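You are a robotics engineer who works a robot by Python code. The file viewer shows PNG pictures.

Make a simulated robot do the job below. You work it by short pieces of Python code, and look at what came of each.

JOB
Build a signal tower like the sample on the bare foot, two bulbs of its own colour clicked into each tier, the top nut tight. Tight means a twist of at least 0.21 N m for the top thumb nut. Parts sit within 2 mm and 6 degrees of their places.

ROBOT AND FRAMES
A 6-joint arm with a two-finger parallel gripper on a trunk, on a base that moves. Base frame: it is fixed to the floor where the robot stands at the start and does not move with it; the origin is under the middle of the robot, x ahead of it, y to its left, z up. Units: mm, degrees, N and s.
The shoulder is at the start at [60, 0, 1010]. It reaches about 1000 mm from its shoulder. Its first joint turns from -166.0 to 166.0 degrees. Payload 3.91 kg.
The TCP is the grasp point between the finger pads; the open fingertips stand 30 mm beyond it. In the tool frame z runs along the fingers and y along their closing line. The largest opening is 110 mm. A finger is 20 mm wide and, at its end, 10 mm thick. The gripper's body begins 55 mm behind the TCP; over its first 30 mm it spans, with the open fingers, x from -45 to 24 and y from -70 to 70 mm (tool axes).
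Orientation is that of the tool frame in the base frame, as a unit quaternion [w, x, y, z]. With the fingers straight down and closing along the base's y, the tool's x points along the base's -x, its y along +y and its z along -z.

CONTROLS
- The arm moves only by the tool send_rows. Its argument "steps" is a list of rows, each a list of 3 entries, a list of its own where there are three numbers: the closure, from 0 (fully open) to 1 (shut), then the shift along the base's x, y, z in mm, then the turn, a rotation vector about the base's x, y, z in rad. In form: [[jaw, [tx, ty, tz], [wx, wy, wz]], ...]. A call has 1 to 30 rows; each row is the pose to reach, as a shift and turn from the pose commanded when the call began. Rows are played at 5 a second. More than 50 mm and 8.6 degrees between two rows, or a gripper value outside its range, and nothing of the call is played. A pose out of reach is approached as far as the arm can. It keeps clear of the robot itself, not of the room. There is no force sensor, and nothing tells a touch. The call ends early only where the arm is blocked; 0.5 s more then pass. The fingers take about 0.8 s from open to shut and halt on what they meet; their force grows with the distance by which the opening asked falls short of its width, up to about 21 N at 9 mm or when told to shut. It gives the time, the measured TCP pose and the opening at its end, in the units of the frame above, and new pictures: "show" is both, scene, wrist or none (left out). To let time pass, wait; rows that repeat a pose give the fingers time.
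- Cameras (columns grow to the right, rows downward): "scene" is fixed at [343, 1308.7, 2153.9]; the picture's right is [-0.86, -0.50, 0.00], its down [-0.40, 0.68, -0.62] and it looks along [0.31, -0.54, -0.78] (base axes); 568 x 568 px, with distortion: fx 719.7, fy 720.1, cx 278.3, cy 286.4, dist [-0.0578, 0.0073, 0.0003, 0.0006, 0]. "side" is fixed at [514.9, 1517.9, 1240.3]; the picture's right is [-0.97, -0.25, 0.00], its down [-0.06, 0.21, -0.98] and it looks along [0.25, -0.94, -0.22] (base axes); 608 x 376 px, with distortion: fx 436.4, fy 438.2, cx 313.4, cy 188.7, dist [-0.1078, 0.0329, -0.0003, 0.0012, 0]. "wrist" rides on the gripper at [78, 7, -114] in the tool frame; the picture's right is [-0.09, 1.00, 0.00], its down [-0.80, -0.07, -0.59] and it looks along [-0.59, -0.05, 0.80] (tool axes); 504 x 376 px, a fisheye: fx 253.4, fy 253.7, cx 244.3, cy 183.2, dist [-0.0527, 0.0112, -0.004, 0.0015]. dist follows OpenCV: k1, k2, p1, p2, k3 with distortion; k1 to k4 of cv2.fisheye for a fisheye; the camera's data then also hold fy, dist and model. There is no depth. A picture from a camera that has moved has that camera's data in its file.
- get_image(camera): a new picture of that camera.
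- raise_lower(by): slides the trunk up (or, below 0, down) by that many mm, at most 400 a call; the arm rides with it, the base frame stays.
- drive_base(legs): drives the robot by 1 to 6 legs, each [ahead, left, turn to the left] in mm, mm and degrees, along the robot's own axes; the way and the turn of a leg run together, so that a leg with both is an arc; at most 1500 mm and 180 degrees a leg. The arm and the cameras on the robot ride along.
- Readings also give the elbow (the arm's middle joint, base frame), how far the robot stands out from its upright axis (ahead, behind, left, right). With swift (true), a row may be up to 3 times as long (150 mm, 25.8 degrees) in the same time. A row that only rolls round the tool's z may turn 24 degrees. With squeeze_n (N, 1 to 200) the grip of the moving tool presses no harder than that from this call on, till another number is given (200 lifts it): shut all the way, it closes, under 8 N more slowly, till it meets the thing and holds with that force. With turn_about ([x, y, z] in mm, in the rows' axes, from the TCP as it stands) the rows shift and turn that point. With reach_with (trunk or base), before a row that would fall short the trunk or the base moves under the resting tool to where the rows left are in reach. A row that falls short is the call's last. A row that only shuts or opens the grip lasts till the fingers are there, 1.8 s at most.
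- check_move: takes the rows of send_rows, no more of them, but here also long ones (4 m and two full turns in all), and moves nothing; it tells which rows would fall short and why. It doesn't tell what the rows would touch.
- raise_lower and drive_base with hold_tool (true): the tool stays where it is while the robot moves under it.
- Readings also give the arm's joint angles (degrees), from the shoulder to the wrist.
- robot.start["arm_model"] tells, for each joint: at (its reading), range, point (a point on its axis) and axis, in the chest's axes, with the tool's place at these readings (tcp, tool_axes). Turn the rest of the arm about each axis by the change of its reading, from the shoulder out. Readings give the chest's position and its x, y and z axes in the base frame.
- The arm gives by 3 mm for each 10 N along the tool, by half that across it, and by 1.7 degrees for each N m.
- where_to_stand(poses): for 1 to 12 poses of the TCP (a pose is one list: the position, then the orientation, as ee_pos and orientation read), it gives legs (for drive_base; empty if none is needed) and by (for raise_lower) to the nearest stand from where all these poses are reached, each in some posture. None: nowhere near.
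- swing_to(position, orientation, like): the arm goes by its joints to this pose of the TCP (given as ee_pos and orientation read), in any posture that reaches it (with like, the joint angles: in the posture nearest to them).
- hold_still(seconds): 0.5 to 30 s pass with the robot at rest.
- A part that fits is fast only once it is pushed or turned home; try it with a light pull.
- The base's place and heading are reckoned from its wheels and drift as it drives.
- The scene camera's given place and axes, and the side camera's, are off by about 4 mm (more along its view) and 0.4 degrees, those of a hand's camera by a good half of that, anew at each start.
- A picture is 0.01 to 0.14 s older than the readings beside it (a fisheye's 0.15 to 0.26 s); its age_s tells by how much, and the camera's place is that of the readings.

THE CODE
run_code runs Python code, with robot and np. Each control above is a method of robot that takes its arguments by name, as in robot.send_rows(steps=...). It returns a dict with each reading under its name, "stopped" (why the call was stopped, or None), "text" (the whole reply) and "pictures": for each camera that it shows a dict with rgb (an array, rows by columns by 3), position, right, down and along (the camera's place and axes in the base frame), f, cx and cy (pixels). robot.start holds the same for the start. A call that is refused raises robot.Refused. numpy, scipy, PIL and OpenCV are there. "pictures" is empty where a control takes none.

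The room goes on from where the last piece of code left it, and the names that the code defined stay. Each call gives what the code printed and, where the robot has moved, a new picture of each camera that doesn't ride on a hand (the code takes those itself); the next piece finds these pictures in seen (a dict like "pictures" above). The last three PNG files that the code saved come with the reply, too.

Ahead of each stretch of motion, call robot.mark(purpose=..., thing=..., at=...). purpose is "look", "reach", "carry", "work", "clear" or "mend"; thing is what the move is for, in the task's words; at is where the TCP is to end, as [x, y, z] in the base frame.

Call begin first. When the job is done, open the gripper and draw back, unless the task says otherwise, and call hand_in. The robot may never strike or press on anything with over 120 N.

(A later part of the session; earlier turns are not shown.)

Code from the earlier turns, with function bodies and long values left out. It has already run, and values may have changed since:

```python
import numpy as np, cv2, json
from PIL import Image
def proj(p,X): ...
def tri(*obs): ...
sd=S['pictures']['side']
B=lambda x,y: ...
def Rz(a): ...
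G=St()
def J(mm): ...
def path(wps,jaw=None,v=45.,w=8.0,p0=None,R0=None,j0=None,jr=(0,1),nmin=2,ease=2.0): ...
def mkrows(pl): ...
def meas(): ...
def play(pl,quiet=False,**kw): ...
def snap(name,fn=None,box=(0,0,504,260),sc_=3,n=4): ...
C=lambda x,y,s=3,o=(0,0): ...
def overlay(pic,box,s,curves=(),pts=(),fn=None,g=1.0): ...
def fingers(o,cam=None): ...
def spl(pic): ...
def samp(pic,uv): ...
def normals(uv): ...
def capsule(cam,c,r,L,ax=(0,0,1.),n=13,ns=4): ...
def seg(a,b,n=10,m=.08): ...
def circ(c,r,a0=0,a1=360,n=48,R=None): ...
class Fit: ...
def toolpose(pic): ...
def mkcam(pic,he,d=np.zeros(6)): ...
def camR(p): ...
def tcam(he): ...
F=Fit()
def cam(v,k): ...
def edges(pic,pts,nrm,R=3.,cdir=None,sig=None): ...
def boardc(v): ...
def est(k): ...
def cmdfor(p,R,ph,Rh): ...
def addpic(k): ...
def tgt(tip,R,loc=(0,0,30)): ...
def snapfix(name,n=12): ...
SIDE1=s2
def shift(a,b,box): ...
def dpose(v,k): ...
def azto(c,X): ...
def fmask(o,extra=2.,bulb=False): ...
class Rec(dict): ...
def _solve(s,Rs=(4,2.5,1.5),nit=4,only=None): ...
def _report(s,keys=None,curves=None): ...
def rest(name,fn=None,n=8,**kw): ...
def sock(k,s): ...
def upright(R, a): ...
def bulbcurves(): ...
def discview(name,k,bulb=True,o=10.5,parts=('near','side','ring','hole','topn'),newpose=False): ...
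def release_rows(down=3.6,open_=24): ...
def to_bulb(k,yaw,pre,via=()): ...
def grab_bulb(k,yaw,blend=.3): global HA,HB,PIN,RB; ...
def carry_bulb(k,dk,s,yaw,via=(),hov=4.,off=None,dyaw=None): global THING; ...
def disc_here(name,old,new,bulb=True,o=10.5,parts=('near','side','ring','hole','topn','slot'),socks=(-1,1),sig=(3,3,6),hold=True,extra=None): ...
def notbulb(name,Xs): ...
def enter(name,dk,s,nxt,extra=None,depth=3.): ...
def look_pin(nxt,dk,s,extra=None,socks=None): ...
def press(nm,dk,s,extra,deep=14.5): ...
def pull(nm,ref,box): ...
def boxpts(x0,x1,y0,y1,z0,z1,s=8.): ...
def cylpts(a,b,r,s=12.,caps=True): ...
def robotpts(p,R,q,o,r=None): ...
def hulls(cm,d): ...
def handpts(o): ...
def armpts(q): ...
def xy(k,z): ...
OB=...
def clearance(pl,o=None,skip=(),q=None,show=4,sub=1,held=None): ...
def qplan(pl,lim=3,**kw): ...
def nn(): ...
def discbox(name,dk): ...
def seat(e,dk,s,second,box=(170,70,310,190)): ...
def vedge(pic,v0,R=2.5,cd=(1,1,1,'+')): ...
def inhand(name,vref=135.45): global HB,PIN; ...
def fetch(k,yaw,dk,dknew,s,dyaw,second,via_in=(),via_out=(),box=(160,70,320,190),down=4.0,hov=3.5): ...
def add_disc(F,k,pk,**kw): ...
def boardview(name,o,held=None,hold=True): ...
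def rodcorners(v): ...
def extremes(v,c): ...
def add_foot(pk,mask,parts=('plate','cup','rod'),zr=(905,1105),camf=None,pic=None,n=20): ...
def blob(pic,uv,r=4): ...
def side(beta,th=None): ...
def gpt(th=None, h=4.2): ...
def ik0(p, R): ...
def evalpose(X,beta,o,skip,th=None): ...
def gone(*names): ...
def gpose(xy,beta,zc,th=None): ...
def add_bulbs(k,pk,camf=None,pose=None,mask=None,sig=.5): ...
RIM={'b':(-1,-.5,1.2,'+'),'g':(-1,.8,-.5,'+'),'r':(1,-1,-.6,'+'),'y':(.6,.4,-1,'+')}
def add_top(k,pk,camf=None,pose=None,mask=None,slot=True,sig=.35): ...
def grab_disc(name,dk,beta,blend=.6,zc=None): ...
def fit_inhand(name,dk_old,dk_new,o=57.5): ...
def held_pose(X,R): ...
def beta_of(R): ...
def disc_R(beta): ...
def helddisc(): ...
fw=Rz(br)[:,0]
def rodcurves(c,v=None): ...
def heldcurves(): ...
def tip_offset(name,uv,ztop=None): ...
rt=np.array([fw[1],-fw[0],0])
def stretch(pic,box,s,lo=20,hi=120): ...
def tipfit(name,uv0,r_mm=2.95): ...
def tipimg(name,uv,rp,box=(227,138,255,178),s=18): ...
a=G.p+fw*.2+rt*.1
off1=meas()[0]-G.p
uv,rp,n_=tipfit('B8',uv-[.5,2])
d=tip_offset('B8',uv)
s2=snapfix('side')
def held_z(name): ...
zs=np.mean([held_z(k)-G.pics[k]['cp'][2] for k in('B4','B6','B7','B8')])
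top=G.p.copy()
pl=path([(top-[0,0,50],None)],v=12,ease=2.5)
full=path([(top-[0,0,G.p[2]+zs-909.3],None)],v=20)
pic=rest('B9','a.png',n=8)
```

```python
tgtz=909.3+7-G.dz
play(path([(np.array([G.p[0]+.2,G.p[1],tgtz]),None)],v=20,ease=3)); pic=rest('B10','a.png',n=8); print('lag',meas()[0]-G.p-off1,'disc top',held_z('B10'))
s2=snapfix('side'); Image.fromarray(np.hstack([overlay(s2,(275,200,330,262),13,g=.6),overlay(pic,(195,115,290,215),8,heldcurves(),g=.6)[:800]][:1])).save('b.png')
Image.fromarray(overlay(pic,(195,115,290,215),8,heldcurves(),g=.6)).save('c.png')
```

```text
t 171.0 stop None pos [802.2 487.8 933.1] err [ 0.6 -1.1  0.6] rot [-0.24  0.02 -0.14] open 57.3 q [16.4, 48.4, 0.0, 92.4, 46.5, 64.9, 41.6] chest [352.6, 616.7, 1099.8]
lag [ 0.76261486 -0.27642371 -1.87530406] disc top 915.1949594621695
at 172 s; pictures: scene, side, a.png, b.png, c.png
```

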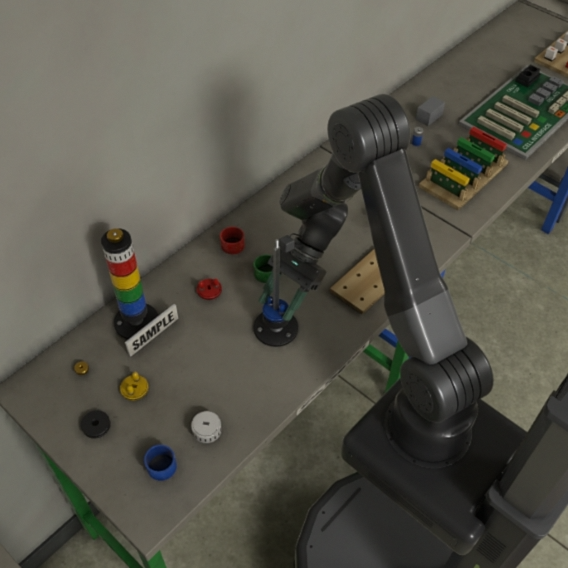

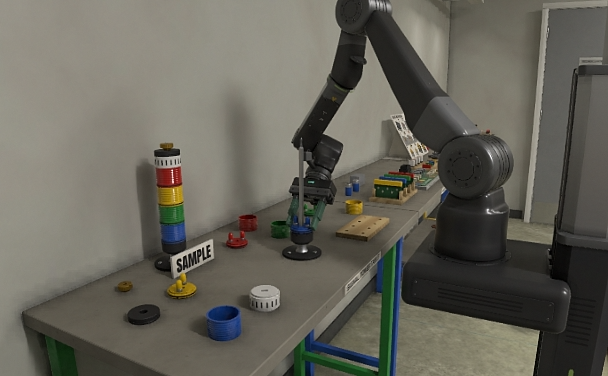

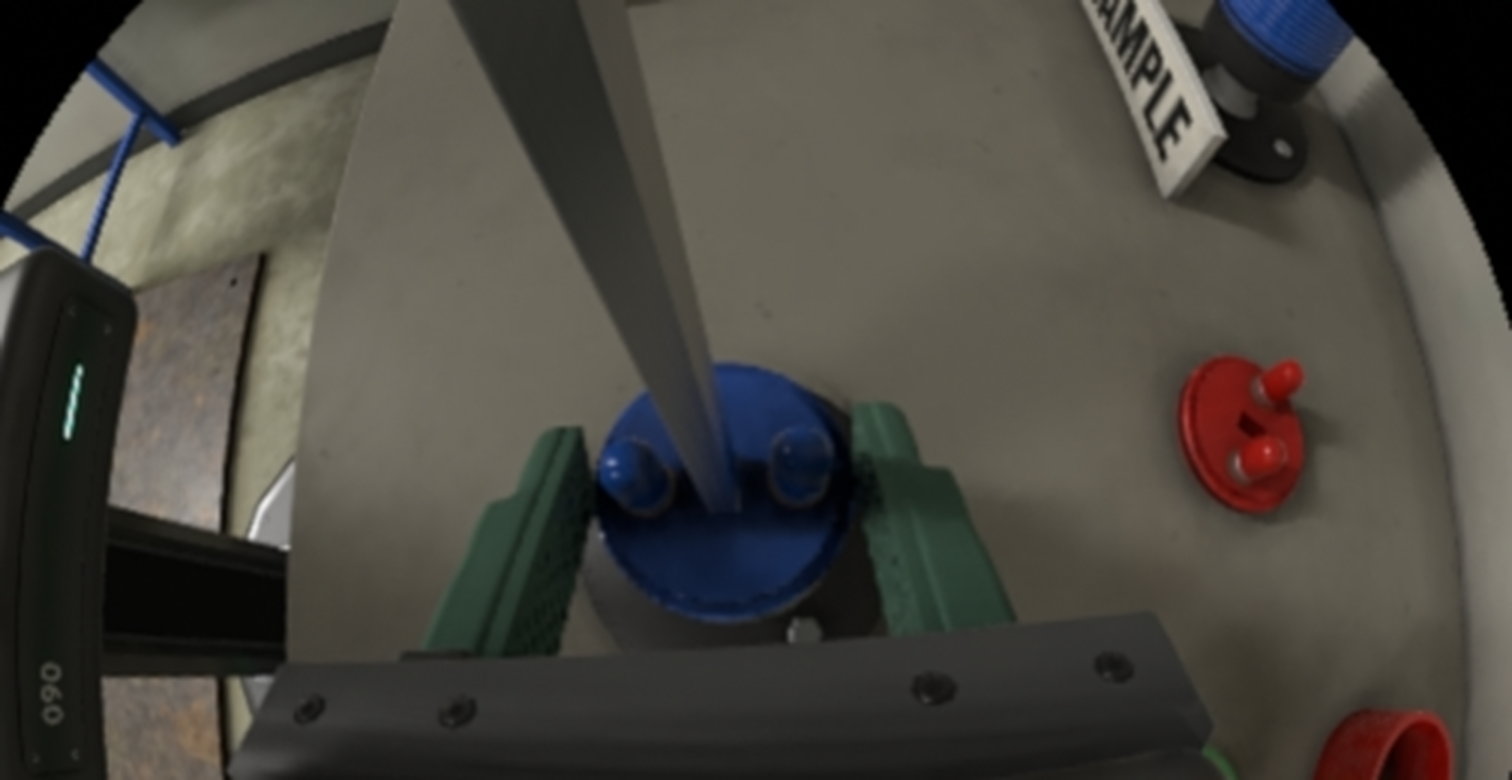

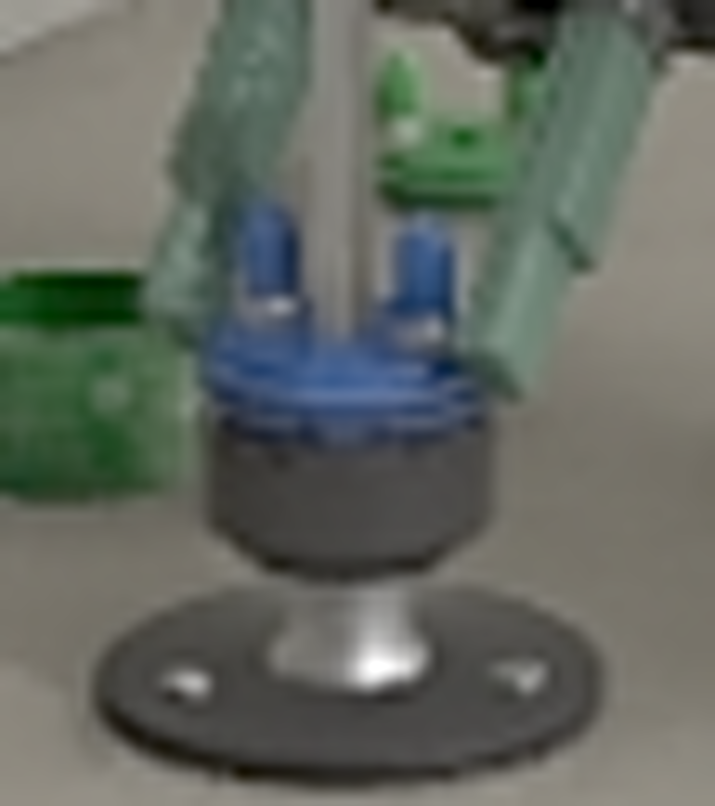

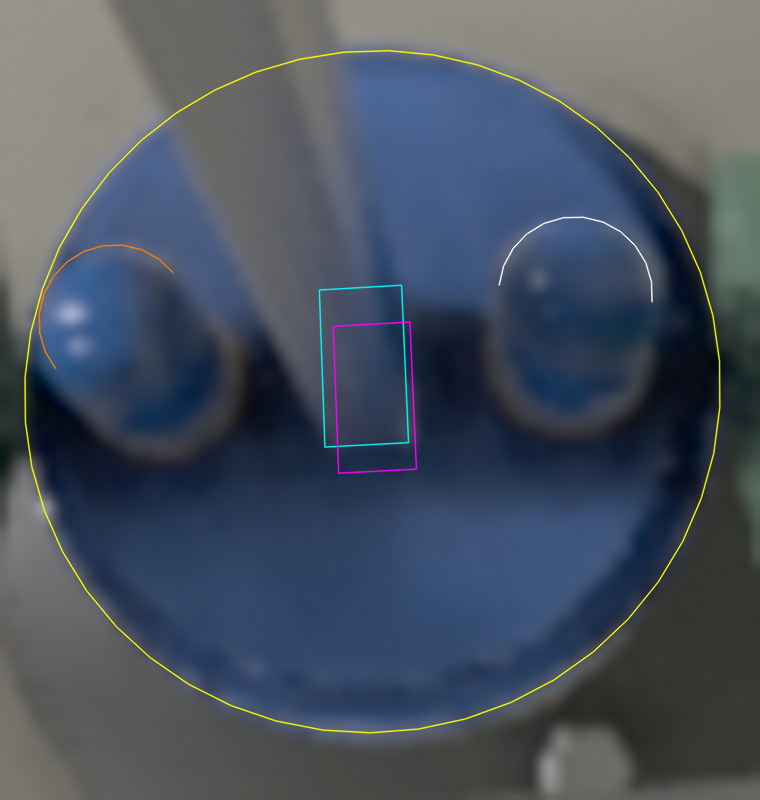

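```python
def add_rod3(pk,z0,z1,n=24,mask=None):
    c=cam(F.v,pk)
    for i in set(extremes(F.v,c)):
        F.curve(G.pics[pk],lambda v,i=i:proj(cam(v,pk),seg(rodcorners(v)[i]+[0,0,z0],rodcorners(v)[i]+[0,0,z1],n,0)),mask=mask,name='rod3 '+pk,minst=1.5,sig=.3,cdir=(1,1,1))
F.pr['d_B10']=(np.zeros(6),np.array([1.,1.,.5,.1,.1,.1]))
F.ext.append(lambda v:((cam(v,'B10')['tp']+cam(v,'B10')['tR']@G_Xh_b)[:2]-v['foot'])/.3); G_Xh_b=G.Xh.copy()
add_rod3('B10',965,1035)
F.solve(Rs=(12,8,5,3),only=['d_B10']); F.solve(Rs=(4,3,2,2),only=['d_B10','rod']); F.report(['d_B10','rod'],curves='rod3')
c=cam(F.v,'B10'); Rw=c['tR']@G.Rh; print('disc yaw',np.degrees(np.arctan2(Rw[1,0],Rw[0,0])),'tilt',Rw[:,2])
F.draw(pic,(130,0,310,215),6,'a.png',g=.7)
robot.mark(purpose='work',thing='blue tier disc',at=list(G.p-[0,0,6]))
off2=meas()[0]-G.p; z0=G.p.copy()
play([(1.,z0-[0,0,z],G.R) for z in(2,4,6,7.5,8.5,8.5)]); print('lag',meas()[0]-G.p-off2)
pic=snap('B11',n=8); addpic('B11'); print('disc top',held_z('B11'))
s2=snapfix('side'); Image.fromarray(np.hstack([overlay(s2,(275,200,330,262),13,g=.6)[:800],overlay(pic,(195,115,290,215),8,heldcurves(),g=.6)[:800]])).save('b.png')
```

```text
d_B10 [-1.72 -1.29 -0.    0.01 -0.03  0.01] +- [0.06 0.29 0.5  0.1  0.03 0.1 ]
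rod [  77.64    5.96    2.95 1111.   1133.      2.6 ] +- [0.24 0.05 0.04 4.   4.   0.5 ]
   rod3 B10 24 mean 0.01 rms 0.53
   rod3 B10 24 mean -0.02 rms 0.19
   rod3 B10 24 mean 0.03 rms 0.20
disc yaw -12.287959095529745 tilt [0.00067604 0.00082642 0.99999943]
t 172.8 stop None pos [802.1 487.5 931.4] err [ 0.5 -1.4  7.4] rot [ 0.38  0.01 -0.03] open 57.3 q [16.7, 49.3, 0.0, 91.9, 47.0, 65.3, 40.9] chest [352.0, 617.2, 1099.9]
lag [-0.3 -0.6  6.8]
disc top 912.5364789607057
at 173 s; pictures: scene, side, a.png, b.png
```

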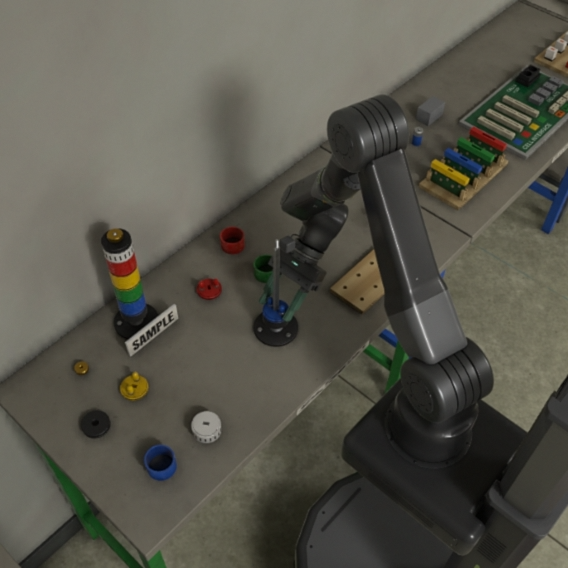

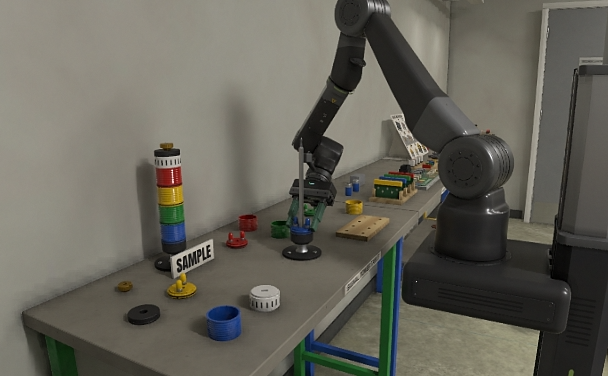

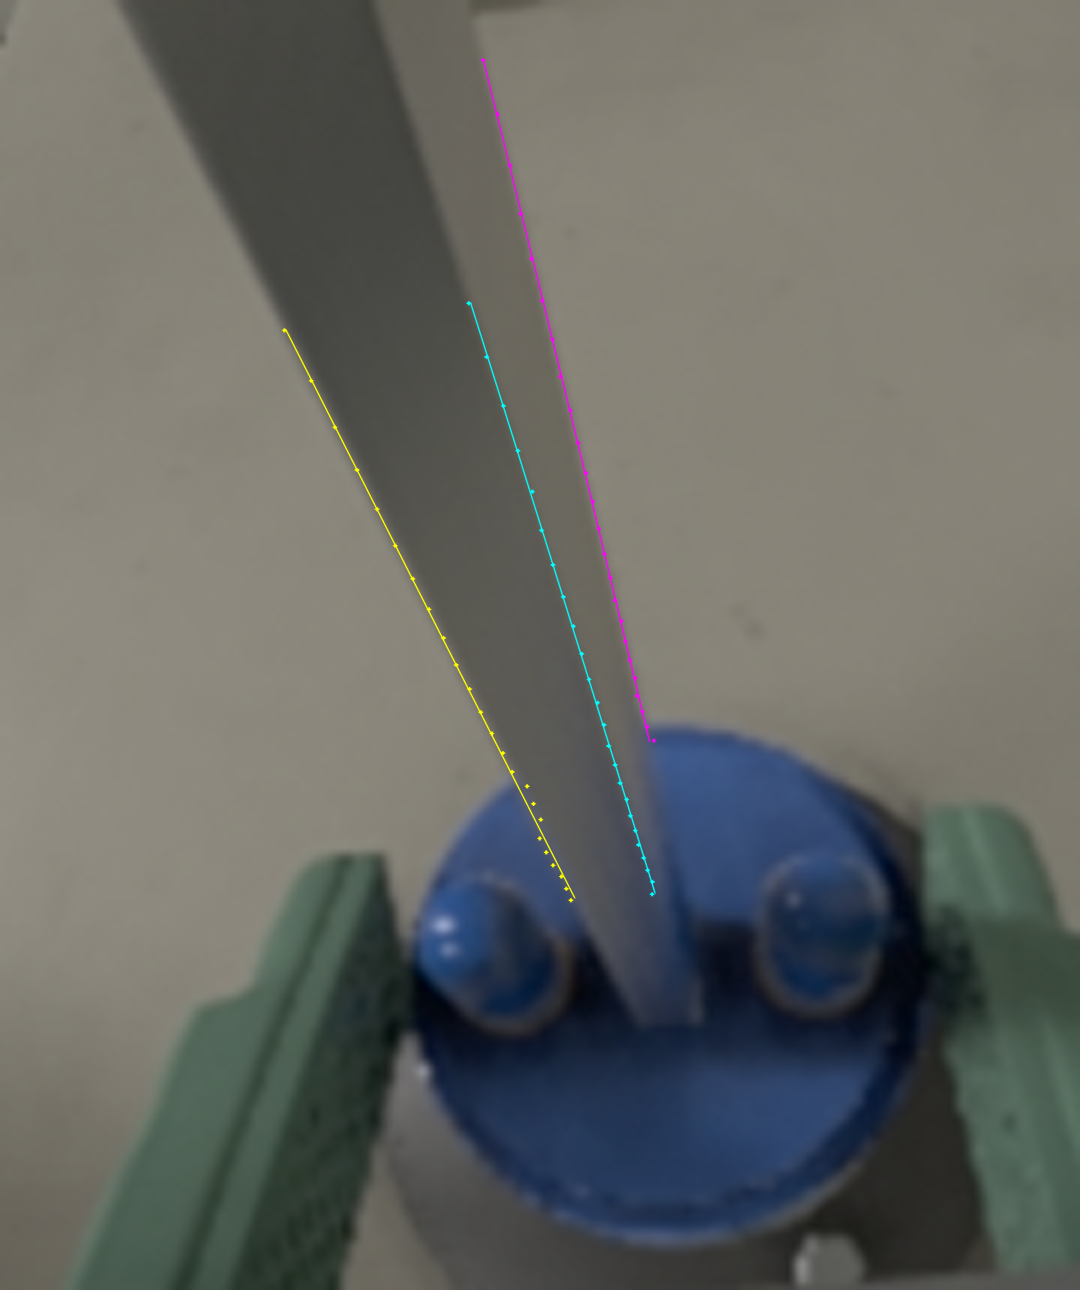

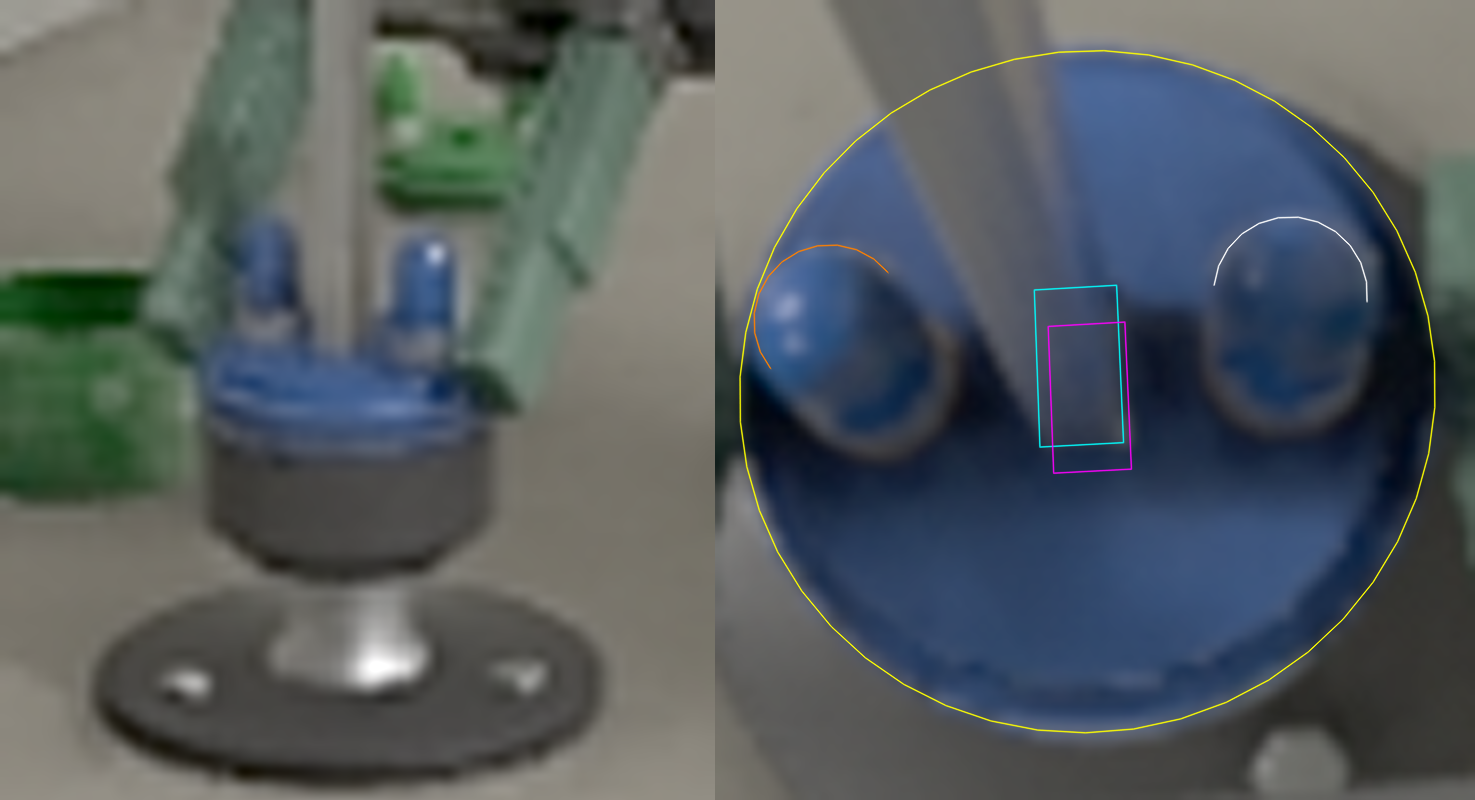

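```python
robot.mark(purpose='clear',thing='blue tier disc',at=list(G.p+[0,0,5.5]))
z0=G.p+[0,0,5.5]
play([(1.,z0-[0,0,2],G.R),(1.,z0,G.R),(J(72),z0,G.R)]); pic=rest('B12',n=12); print('lag',meas()[0]-G.p-off2)
s2=snapfix('side'); SB=s2
Image.fromarray(np.hstack([overlay(s2,(275,200,330,262),13,g=.6)[:800],overlay(s2,(147,222,202,284),13,g=.6)[:800]])).save('b.png')
F.var('dd',[*F.v['foot'],-12.4,910],[1,1,2,5]); pose=lambda v:(np.array([v['dd'][0],v['dd'][1],v['dd'][3]]),Rz(v['dd'][2]))
F.pr['d_B12']=(np.zeros(6),np.array([1.5,1.5,.5,.1,.1,.1])); F.v['d_B12'][:2]=F.v['d_B10'][:2]
def rodmask(name,grow=2.5):
    c=cam(F.v,name); m=np.ones((376,504),np.uint8); Cn=rodcorners(F.v); zt=min(1133,c['position'][2]-15)
    for z in np.arange(895,zt,10): cv2.fillConvexPoly(m,cv2.convexHull(np.clip(proj(c,np.vstack([Cn+[0,0,z],Cn+[0,0,z+10]])),-2000,2000).round().astype(np.int32)),0)
    m=cv2.erode(m,np.ones((int(2*grow+1),)*2,np.uint8))
    return lambda uv:m[np.clip(uv[:,1].round().astype(int),0,375),np.clip(uv[:,0].round().astype(int),0,503)]>0
m1=fmask(72); m2=rodmask('B12')
add_top('bdd','B12',pose=pose,mask=lambda uv:m1(uv)&m2(uv),slot=False); add_rod3('B12',975,1035)
F.solve(Rs=(8,5,3,2,1.5),only=['d_B12','dd']); F.report(['d_B12','dd'])
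F.draw(pic,(170,90,310,225),7,'a.png',g=.6)
```

```text
t 173.9 stop None pos [800.9 487.6 930.6] err [-0.7 -1.3  1.1] rot [ 0.02  0.04 -0.03] open 72.1 q [16.6, 48.9, 0.0, 92.2, 46.7, 65.0, 41.2] chest [352.6, 616.7, 1099.7]
lag [-1.4 -0.4  0.5]
d_B12 [-1.18 -1.89 -0.01 -0.07  0.05 -0.03] +- [0.05 0.18 0.5  0.09 0.03 0.08]
dd [802.76 499.92 -12.61 911.47] +- [0.09 0.21 0.35 0.57]
at 174 s; pictures: scene, side, b.png, a.png
```

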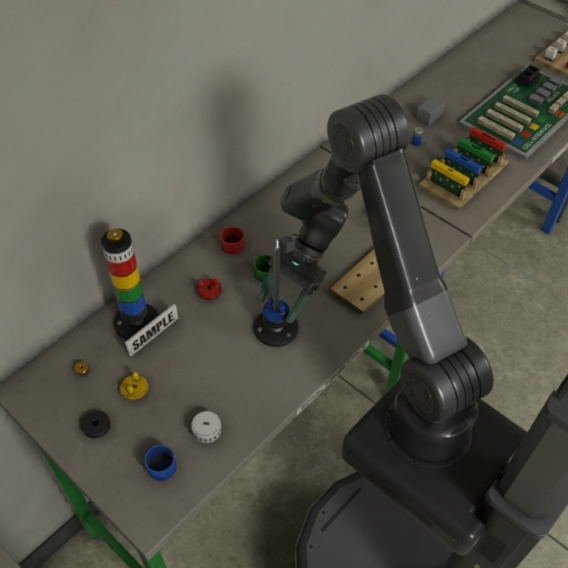

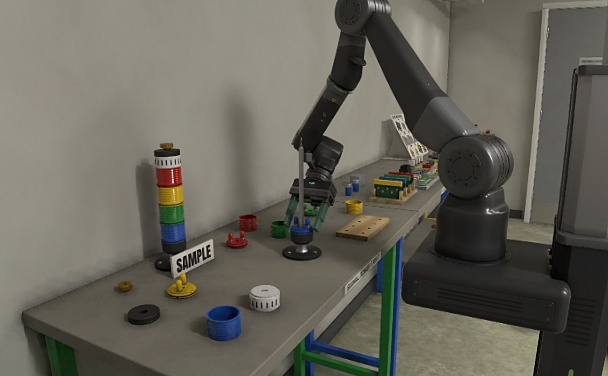

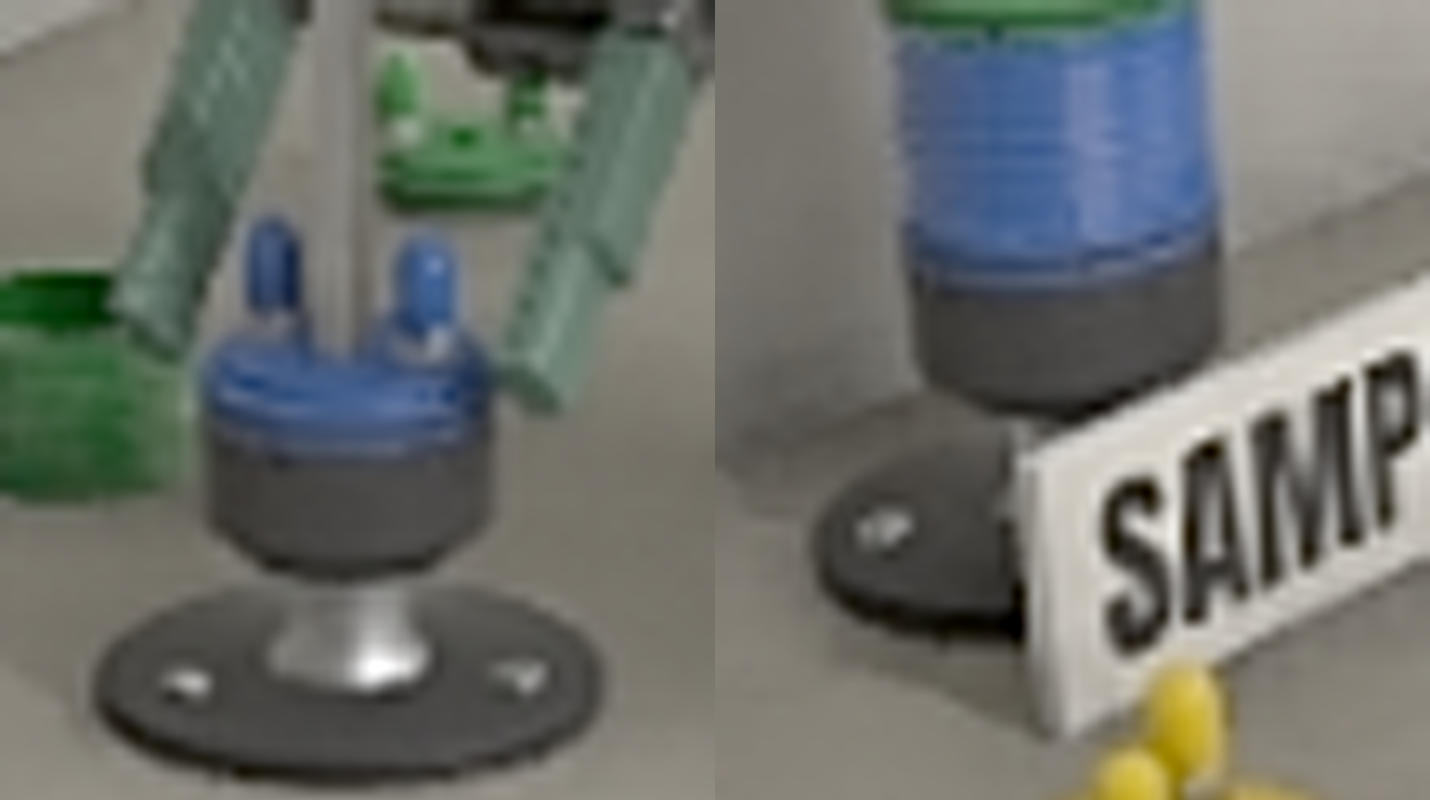

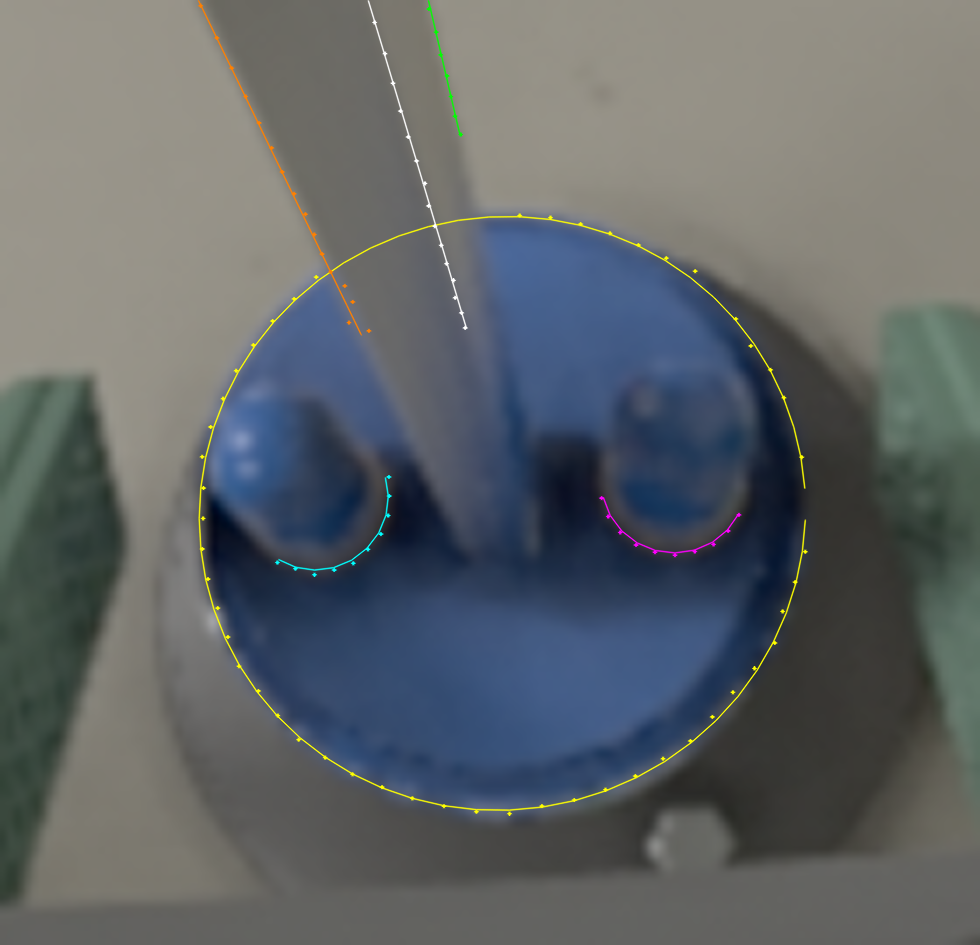

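```python
def sidecam(v,base=None):
    b=base or sd; c={k:b[k] for k in('f','fy','cx','cy','dist','model')}; Rm=camR(b); c.update(position=np.array(b['position'])+v['so'],Rm=Rm); return c
F.var('so',[-8,-17,0],[3,3,4]); F.var('fg2',[902.,880.],[3,5])
camS=lambda v:sidecam(v); c=camS(F.v); az=azto(c,F.v['foot']); dk=(-1,-1,-1,'+'); Pf=lambda v,z:[*v['foot'],z]
for pic_ in(SIDE1,SB):
    F.curve(pic_,lambda v:proj(camS(v),circ(Pf(v,v['fgm'][2]),v['fgm'][0],az-80,az+80,24)),cdir=dk,name='side plate')
    for s in(-1,1): F.curve(pic_,lambda v,s=s:proj(camS(v),circ(Pf(v,v['fgm'][1]),v['fgm'][0],az+s*115-18,az+s*115+18,6)),cdir=dk,name='side plateS')
for s in(-1,1): F.curve(SIDE1,lambda v,s=s:proj(camS(v),circ(Pf(v,v['fg2'][0]),28.3,az+s*135-25,az+s*135+25,7)),cdir=dk,name='side rim')
F.solve(Rs=(3,2,1.5,1.5),only=['so','fg2']); F.report(['so','fg2'],curves='side ')
F.var('dz',[911.],[5])
for s in(-1,1): F.curve(SB,lambda v,s=s:proj(camS(v),capsule(camS(v),np.array([*v['foot'],v['dz'][0]+19.1])+Rz(-12.4)@[s*16.34,0,0],5.39,6,n=9,ns=2)),cdir=(1,.6,-.6),name='side bulb')
F.solve(Rs=(2,1.5,1.5),only=['dz']); F.report(['dz'],curves='side bulb')
F.var('dzy',[854.],[5]); F.var('yxy',F.v['rdisc2'][:2],[3,3])
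for s in(-1,1): F.curve(SB,lambda v,s=s:proj(camS(v),capsule(camS(v),np.array([*v['yxy'],v['dzy'][0]+19.1])+Rz(44.5)@[s*16.34,0,0],5.39,3,n=9,ns=1)),cdir=(-.3,1,1),name='side rb')
F.solve(Rs=(2,1.5,1.5),only=['dzy','yxy']); F.report(['dzy','yxy'],curves='side rb')
c=camS(F.v)
Image.fromarray(np.hstack([F.draw(SIDE1,(275,205,330,265),11,g=.6),F.draw(SB,(275,205,330,265),11,g=.6),F.draw(SB,(222,205,252,265),11,g=.6)])).save('a.png')
```

```text
so [ -5.83 -19.72  -1.63] +- [0.56 1.85 0.76]
fg2 [900.5 880. ] +- [0.27 5.  ]
   side plate 24 mean 0.03 rms 0.13
   side plateS 6 mean 0.04 rms 0.09
   side plateS 6 mean 0.11 rms 0.15
   side plate 24 mean 0.04 rms 0.13
   side plateS 6 mean 0.03 rms 0.08
   side plateS 6 mean 0.11 rms 0.16
   side rim 7 mean 0.08 rms 0.18
   side rim 7 mean -0.06 rms 0.12
dz [911.09] +- [0.24]
   side bulb 13 mean 0.16 rms 0.23
   side bulb 13 mean -0.04 rms 0.10
dzy [854.3] +- [0.96]
yxy [987.79 487.65] +- [1.25 2.61]
   side rb 11 mean 0.03 rms 0.46
   side rb 11 mean 0.09 rms 0.36
at 174 s; pictures: a.png
```

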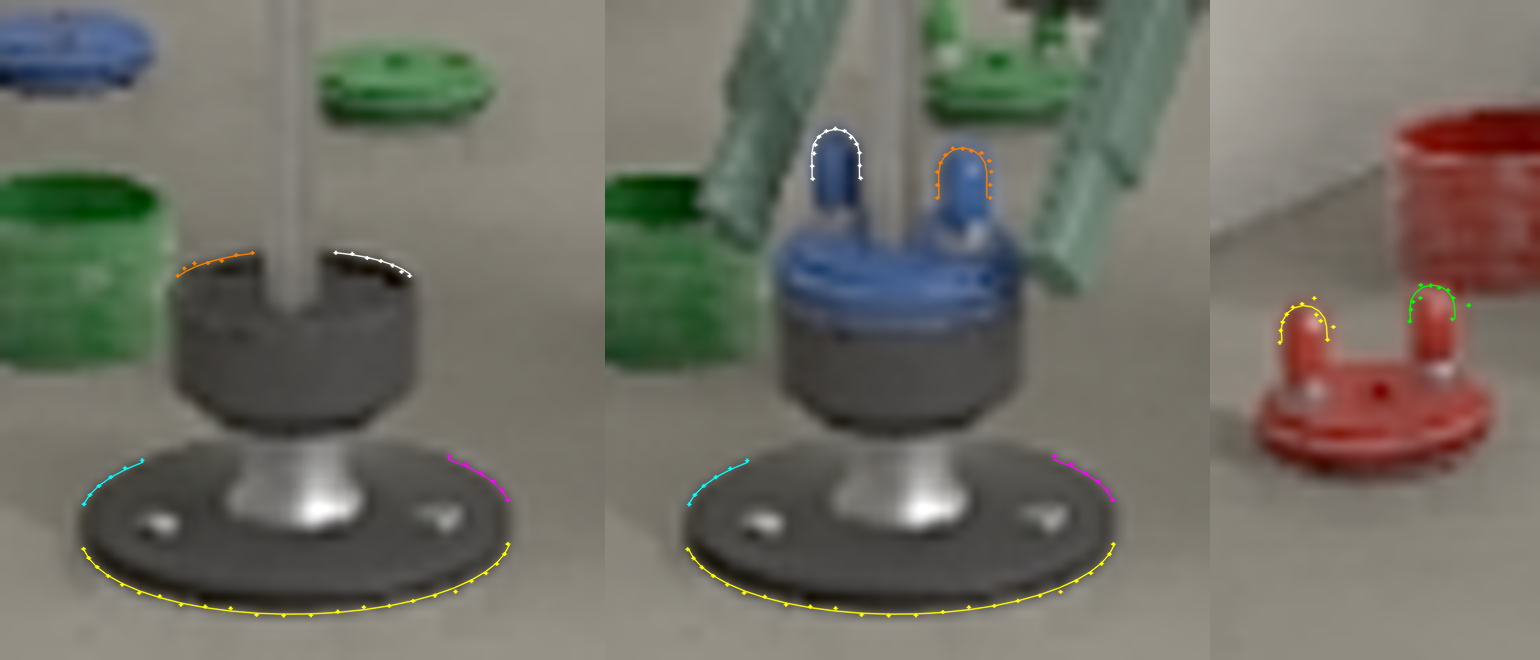

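```python
F.var('sam',[1084,637],[10,10]); F.var('sz',[901.5,947,993,1038,1084,1107,1119],np.ones(7)*6); F.var('sr',[28.8],[.3])
for k in('B3','B4','B5','B6','B7','B8','B9'):
    if 'd_'+k not in F.v: addpic(k)
def add_sample(pic,camf,nm,idx=range(7),mask=None,plate=True):
    c=camf(F.v); az=azto(c,F.v['sam']); Ps=lambda v,z:[*v['sam'],z]
    cds=[(-.5,0,1),(0,1,-1),(1,.3,0),(0,1,0),(0,1,1),(1,1,1),(1,1,1)]
    for i in idx:
        a0,a1=((az-55,az+55) if i<6 else (az+110,az+250))
        F.curve(pic,lambda v,i=i,a0=a0,a1=a1:proj(camf(v),circ(Ps(v,v['sz'][i]),v['sr'][0],a0,a1,12)),cdir=cds[i],name='sam %s b%d'%(nm,i),mask=mask)
    for s in(-1,1):
        def f(v,s=s):
            c=camf(v); d=c['position'][:2]-v['sam']; a=np.degrees(np.arctan2(d[1],d[0])+s*np.arccos(v['sr'][0]/np.hypot(*d))); P=circ(Ps(v,0),v['sr'][0],a,a,1)[0]
            return proj(c,seg(P+[0,0,905],P+[0,0,1080],20,0))
        F.curve(pic,f,name='sam %s side'%nm,mask=mask,sig=.4)
    if plate: F.curve(pic,lambda v:proj(camf(v),circ(Ps(v,v['fgm'][2]),v['fgm'][0],az+plate[0],az+plate[1],12)),cdir=dk,name='sam %s plate'%nm,mask=mask)
X,e_=tri((cam(F.v,'B4'),C(1272,30)),(camS(F.v),B(307,95))); print(X,e_); F.v['sam']=X[:2].copy()
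for k in('B3','B4','B9'): add_sample(G.pics[k],lambda v,k=k:cam(v,k),k,mask=fmask(57),plate=(15,75))
add_sample(SB,camS,'side',plate=(-80,-25))
F.solve(Rs=(4,3,2,1.5),only=['sam','sz','sr']); F.report(['sam','sz','sr'],curves='sam '); print(np.diff(F.v['sz']))
Image.fromarray(np.hstack([F.draw(G.pics['B4'],(325,0,445,130),7,g=.7),F.draw(SB,(140,140,205,270),7,g=.7)])).save('a.png')
```

```text
[1079.61309836  643.07934837 1129.34602086] [1.3232360857444518, 0.9929084408644248]
sam [1081.51  645.03] +- [0.09 0.06]
sz [ 905.13  946.3   994.17 1033.48 1076.96 1103.32 1113.78] +- [0.16 0.16 0.14 0.13 0.12 0.15 0.17]
sr [28.39] +- [0.06]
   sam B3 b0 12 mean 0.41 rms 0.45
   sam B3 b1 12 mean 0.12 rms 0.21
   sam B3 b2 12 mean 0.23 rms 0.29
   sam B3 b3 12 mean 0.20 rms 0.25
   sam B3 b4 12 mean 0.27 rms 0.32
   sam B3 b5 9 mean 0.06 rms 0.12
   sam B3 b6 2 mean -0.06 rms 0.07
   sam B3 side 18 mean -0.08 rms 0.52
   sam B3 side 20 mean -0.03 rms 0.46
   sam B3 plate 12 mean 0.32 rms 0.37
   sam B4 b0 12 mean -0.07 rms 0.21
   sam B4 b1 12 mean -0.28 rms 0.30
   sam B4 b2 12 mean -0.17 rms 0.35
   sam B4 b3 12 mean -0.30 rms 0.35
   sam B4 b4 12 mean -0.28 rms 0.32
   sam B4 b5 12 mean -0.53 rms 0.55
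   sam B4 b6 10 mean 0.07 rms 0.73
   sam B4 side 20 mean 0.16 rms 0.57
   sam B4 side 19 mean 0.16 rms 0.50
   sam B4 plate 12 mean 0.07 rms 0.11
   sam B9 b0 12 mean -0.16 rms 0.41
   sam B9 b1 12 mean -0.11 rms 0.22
   sam B9 b2 12 mean -0.11 rms 0.15
   sam B9 b3 12 mean -0.09 rms 0.19
   sam B9 b4 7 mean -0.26 rms 0.31
   sam B9 side 15 mean 0.05 rms 0.50
   sam B9 side 19 mean -0.03 rms 0.23
   sam B9 plate 12 mean 0.06 rms 0.11
   sam side b0 12 mean -0.19 rms 0.40
   sam side b1 12 mean 0.68 rms 0.84
   sam side b2 12 mean 0.36 rms 0.49
   sam side b3 12 mean 0.57 rms 0.68
   sam side b4 12 mean 0.37 rms 0.46
   sam side b5 12 mean 0.78 rms 0.79
   sam side b6 12 mean -0.32 rms 0.56
   sam side side 20 mean 0.54 rms 0.92
   sam side side 19 mean 1.04 rms 1.25
   sam side plate 12 mean -0.31 rms 0.76
[41.16708327 47.87138245 39.30722463 43.48474056 26.36107613 10.45873374]
at 174 s; pictures: a.png
```

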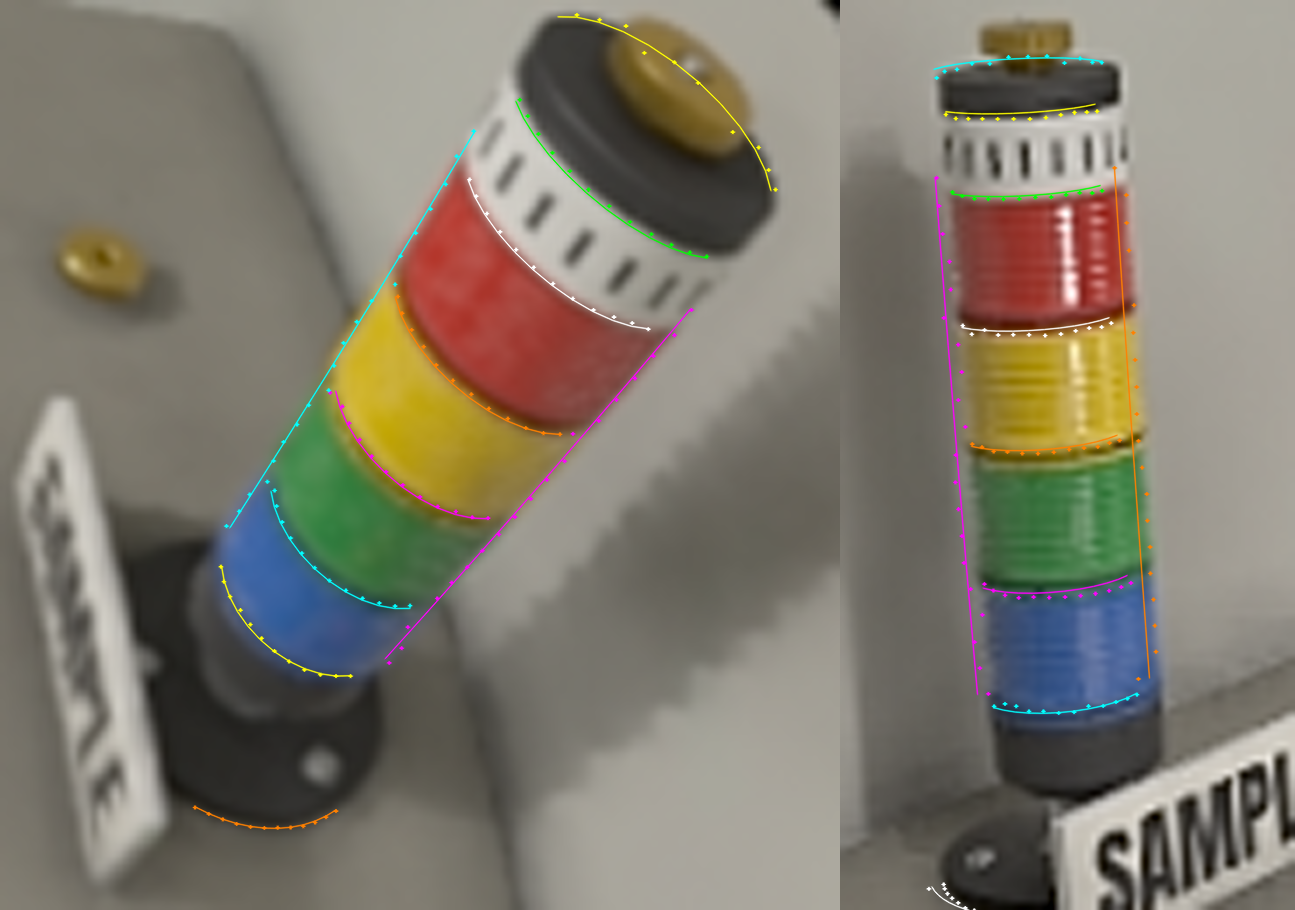

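```python
PITCH=43.55; DTOP=[911.1+i*PITCH for i in range(4)]
F.var('lg',[880.9,28.8,25.7],[.6,.4,.5])
def lpose(v,k): return np.array([*v[k],v['lg'][0]]),np.eye(3)
def add_lens(k,pk,camf=None,pose=None,mask=None,parts=('far','base','inner'),sig=.35):
    camf=camf or (lambda v:cam(v,pk)); pose=pose or (lambda v:lpose(v,k)); pic=G.pics[pk]; c=camf(F.v); X,R=pose(F.v); cl=R.T@(c['position']-X); az=np.degrees(np.arctan2(cl[1],cl[0]))
    def mk(f):
        def g(v):
            X,R=pose(v); return proj(camf(v),X+f(v['lg'])@R.T)
        return g
    nm=k+' '+pk+' '; cd=RIM[k[0]]
    if 'far' in parts: F.curve(pic,mk(lambda g:circ([0,0,-.3],g[1],az+100,az+260,24)),sig=sig,mask=mask,name=nm+'far',cdir=cd)
    if 'outer' in parts: F.curve(pic,mk(lambda g:circ([0,0,-.3],g[1],az+45,az+315,45)),sig=sig,mask=mask,name=nm+'outer',cdir=cd)
    if 'base' in parts: F.curve(pic,mk(lambda g:circ([0,0,-39.],g[1],az-65,az+65,16)),sig=sig*1.3,mask=mask,name=nm+'base',cdir=cd)
    if 'inner' in parts: F.curve(pic,mk(lambda g:circ([0,0,0],g[2],0,352,45)),sig=sig,mask=mask,name=nm+'inner',cdir=(-1,-1,-1,'+'),R=2)
for k,xy_,views in(('blens',(832,888),('B3','B4','rod1','start')),('glens',(903,376),('b1a','b1b','b1c','B1','g1h')),('rlens',(1021,340),('bd1h','v19','B1','b1a')),('ylens',(740,92),('rod1',))):
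    F.var(k,xy_,[15,15])
    for pk in views: add_lens(k,pk,mask=fmask(G.pics[pk]['open']))
F.solve(Rs=(8,6,4),only=['blens','glens','rlens','ylens']); F.solve(Rs=(3,2,1.5),only=['blens','glens','rlens','ylens','lg']); F.report(['blens','glens','rlens','ylens','lg'])
ims=[]
for k,pk in(('blens','B4'),('blens','start'),('glens','b1b'),('glens','B1'),('rlens','v19'),('rlens','B1'),('ylens','rod1'),('blens','rod1')):
    u=proj(cam(F.v,pk),[*F.v[k],862])[0]; x0=int(np.clip(u[0]-45,0,414)); y0=int(np.clip(u[1]-45,0,286)); ims.append(F.draw(G.pics[pk],(x0,y0,x0+90,y0+90),4,g=.7))
Image.fromarray(np.vstack([np.hstack(ims[:4]),np.hstack(ims[4:])])).save('a.png')
for k in('blens','glens','rlens','ylens'): OB[k]=(*F.v[k],29,881)
OB['sample']=(*F.v['sam'],30,1131); OB['stack']=(*F.v['foot'],29,911); OB['stackb']=(*F.v['foot'],22,936); OB.pop('footcup')
for b in(70,85,100,115,130):
    r_=evalpose([*F.v['blens'],857+4.2],b,76,['blens']); print(b,r_[0].round(),r_[1],r_[2])
```

```text
blens [830.01 899.44] +- [0.09 0.09]
glens [903.32 377.86] +- [0.08 0.05]
rlens [1018.62  342.91] +- [0.06 0.06]
ylens [739.5   80.54] +- [0.21 0.24]
lg [875.37  26.98  25.58] +- [0.04 0.04 0.03]
70 [-35.  52.   0.  97.  93.  31.  47.] 55.162517961037594 (('body', 'buzzer'), (np.float64(21.261351336843266), 0))
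85 [-34.  54.   0.  92.  76.  40.  53.] 60.47687275150476 (('body', 'buzzer'), (np.float64(21.001967295338442), 0))
100 [-34.  56.   0.  86.  63.  49.  53.] 62.153359736299755 (('body', 'buzzer'), (np.float64(20.98885946373639), 0))
115 [-35.  58.   0.  79.  53.  59.  52.] 55.55345870441897 (('body', 'buzzer'), (np.float64(21.019190166137484), 0))
130 [-37.  61.   0.  72.  45.  69.  48.] 45.808525795882844 (('finger', 'buzzer'), (np.float64(29.734070810824193), 0))
at 174 s; pictures: a.png
```

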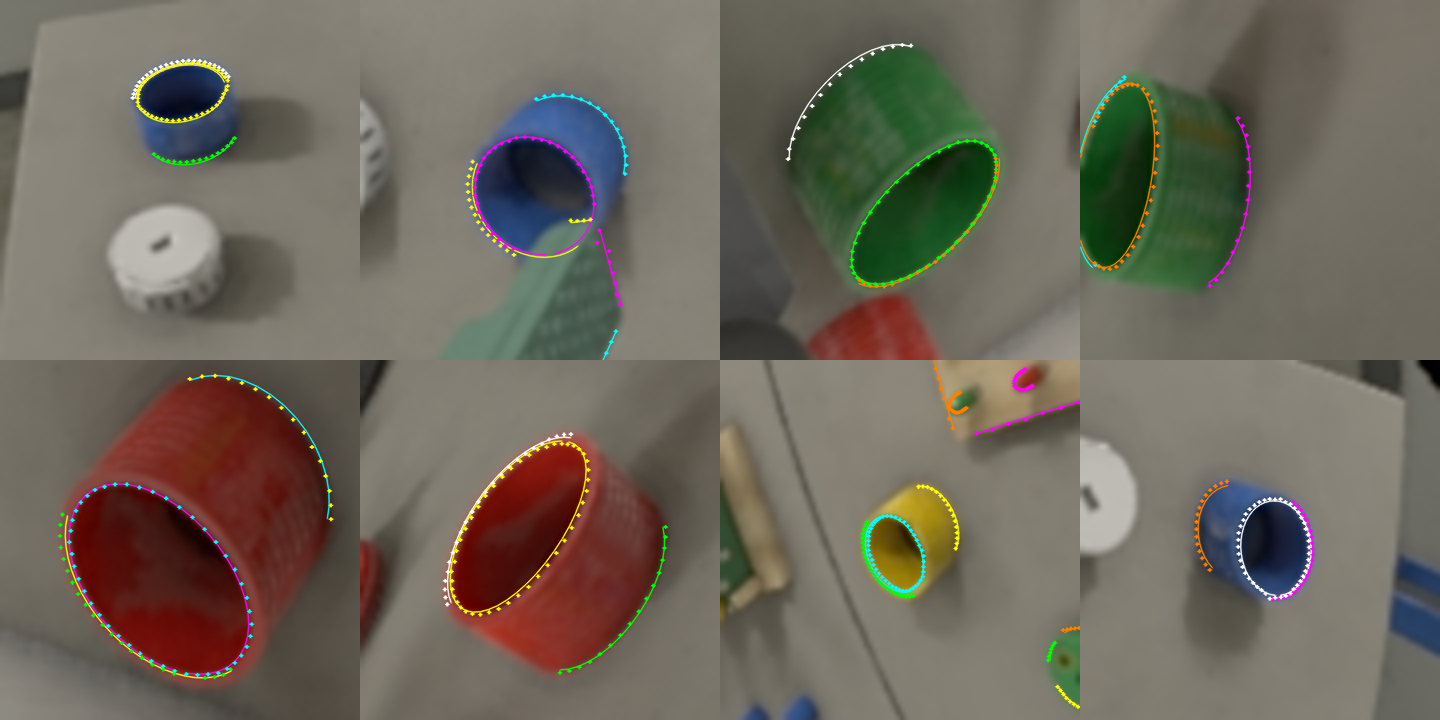

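```python
F.cur=[c for c in F.cur if 'lens ' not in c['name']]
F.var('lg',[878,28.7,25.7],[3,.3,.5])
def add_lens(k,pk,camf=None,pose=None,mask=None,parts=('far','base','inner'),sig=.35):
    camf=camf or (lambda v:cam(v,pk)); pose=pose or (lambda v:lpose(v,k)); pic=G.pics[pk]; c=camf(F.v); X,R=pose(F.v); cl=R.T@(c['position']-X); az=np.degrees(np.arctan2(cl[1],cl[0]))
    def mk(f):
        def g(v):
            X,R=pose(v); return proj(camf(v),X+f(v['lg'])@R.T)
        return g
    nm=k+' '+pk+' '; cd=RIM[k[0]]
    if 'far' in parts: F.curve(pic,mk(lambda g:circ([0,0,-.5],g[1],az+100,az+260,24)),sig=sig*1.5,mask=mask,name=nm+'far',cdir=cd,R=1.5)
    if 'outer' in parts: F.curve(pic,mk(lambda g:circ([0,0,-.5],g[1],az+45,az+315,45)),sig=sig,mask=mask,name=nm+'outer',cdir=cd)
    if 'base' in parts: F.curve(pic,mk(lambda g:circ([0,0,842.1-g[0]],g[1],az-65,az+65,16)),sig=sig*1.3,mask=mask,name=nm+'base',cdir=cd)
    if 'inner' in parts: F.curve(pic,mk(lambda g:circ([0,0,0],g[2],0,352,45)),sig=sig,mask=mask,name=nm+'inner',cdir=(-1,-1,-1,'+'),R=2)
for k,views in(('blens',('B3','B4','rod1','start')),('glens',('b1a','b1b','b1c','B1','g1h')),('rlens',('bd1h','v19','B1','b1a')),('ylens',('rod1',))):
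    for pk in views: add_lens(k,pk,mask=fmask(G.pics[pk]['open']))
F.solve(Rs=(3,3,2),only=['blens','glens','rlens','ylens']); F.solve(Rs=(2,1.5,1.5),only=['blens','glens','rlens','ylens','lg']); F.report(['blens','glens','rlens','ylens','lg'])
ims=[]
for k,pk in(('blens','B4'),('blens','start'),('glens','b1b'),('glens','B1'),('rlens','v19'),('rlens','B1'),('ylens','rod1'),('rlens','bd1h')):
    u=proj(cam(F.v,pk),[*F.v[k],862])[0]; x0=int(np.clip(u[0]-45,0,414)); y0=int(np.clip(u[1]-45,0,286)); ims.append(F.draw(G.pics[pk],(x0,y0,x0+90,y0+90),4,g=.7))
Image.fromarray(np.vstack([np.hstack(ims[:4]),np.hstack(ims[4:])])).save('a.png')
for k in('blens','glens','rlens','ylens'): OB[k]=(*F.v[k],29,881)
```

```text
blens [829.72 899.01] +- [0.1 0.1]
glens [901.12 377.56] +- [0.1  0.06]
rlens [1016.07  341.98] +- [0.07 0.07]
ylens [739.5   82.95] +- [0.2  0.24]
lg [876.24  29.05  25.42] +- [0.05 0.06 0.03]
at 174 s; pictures: a.png
```

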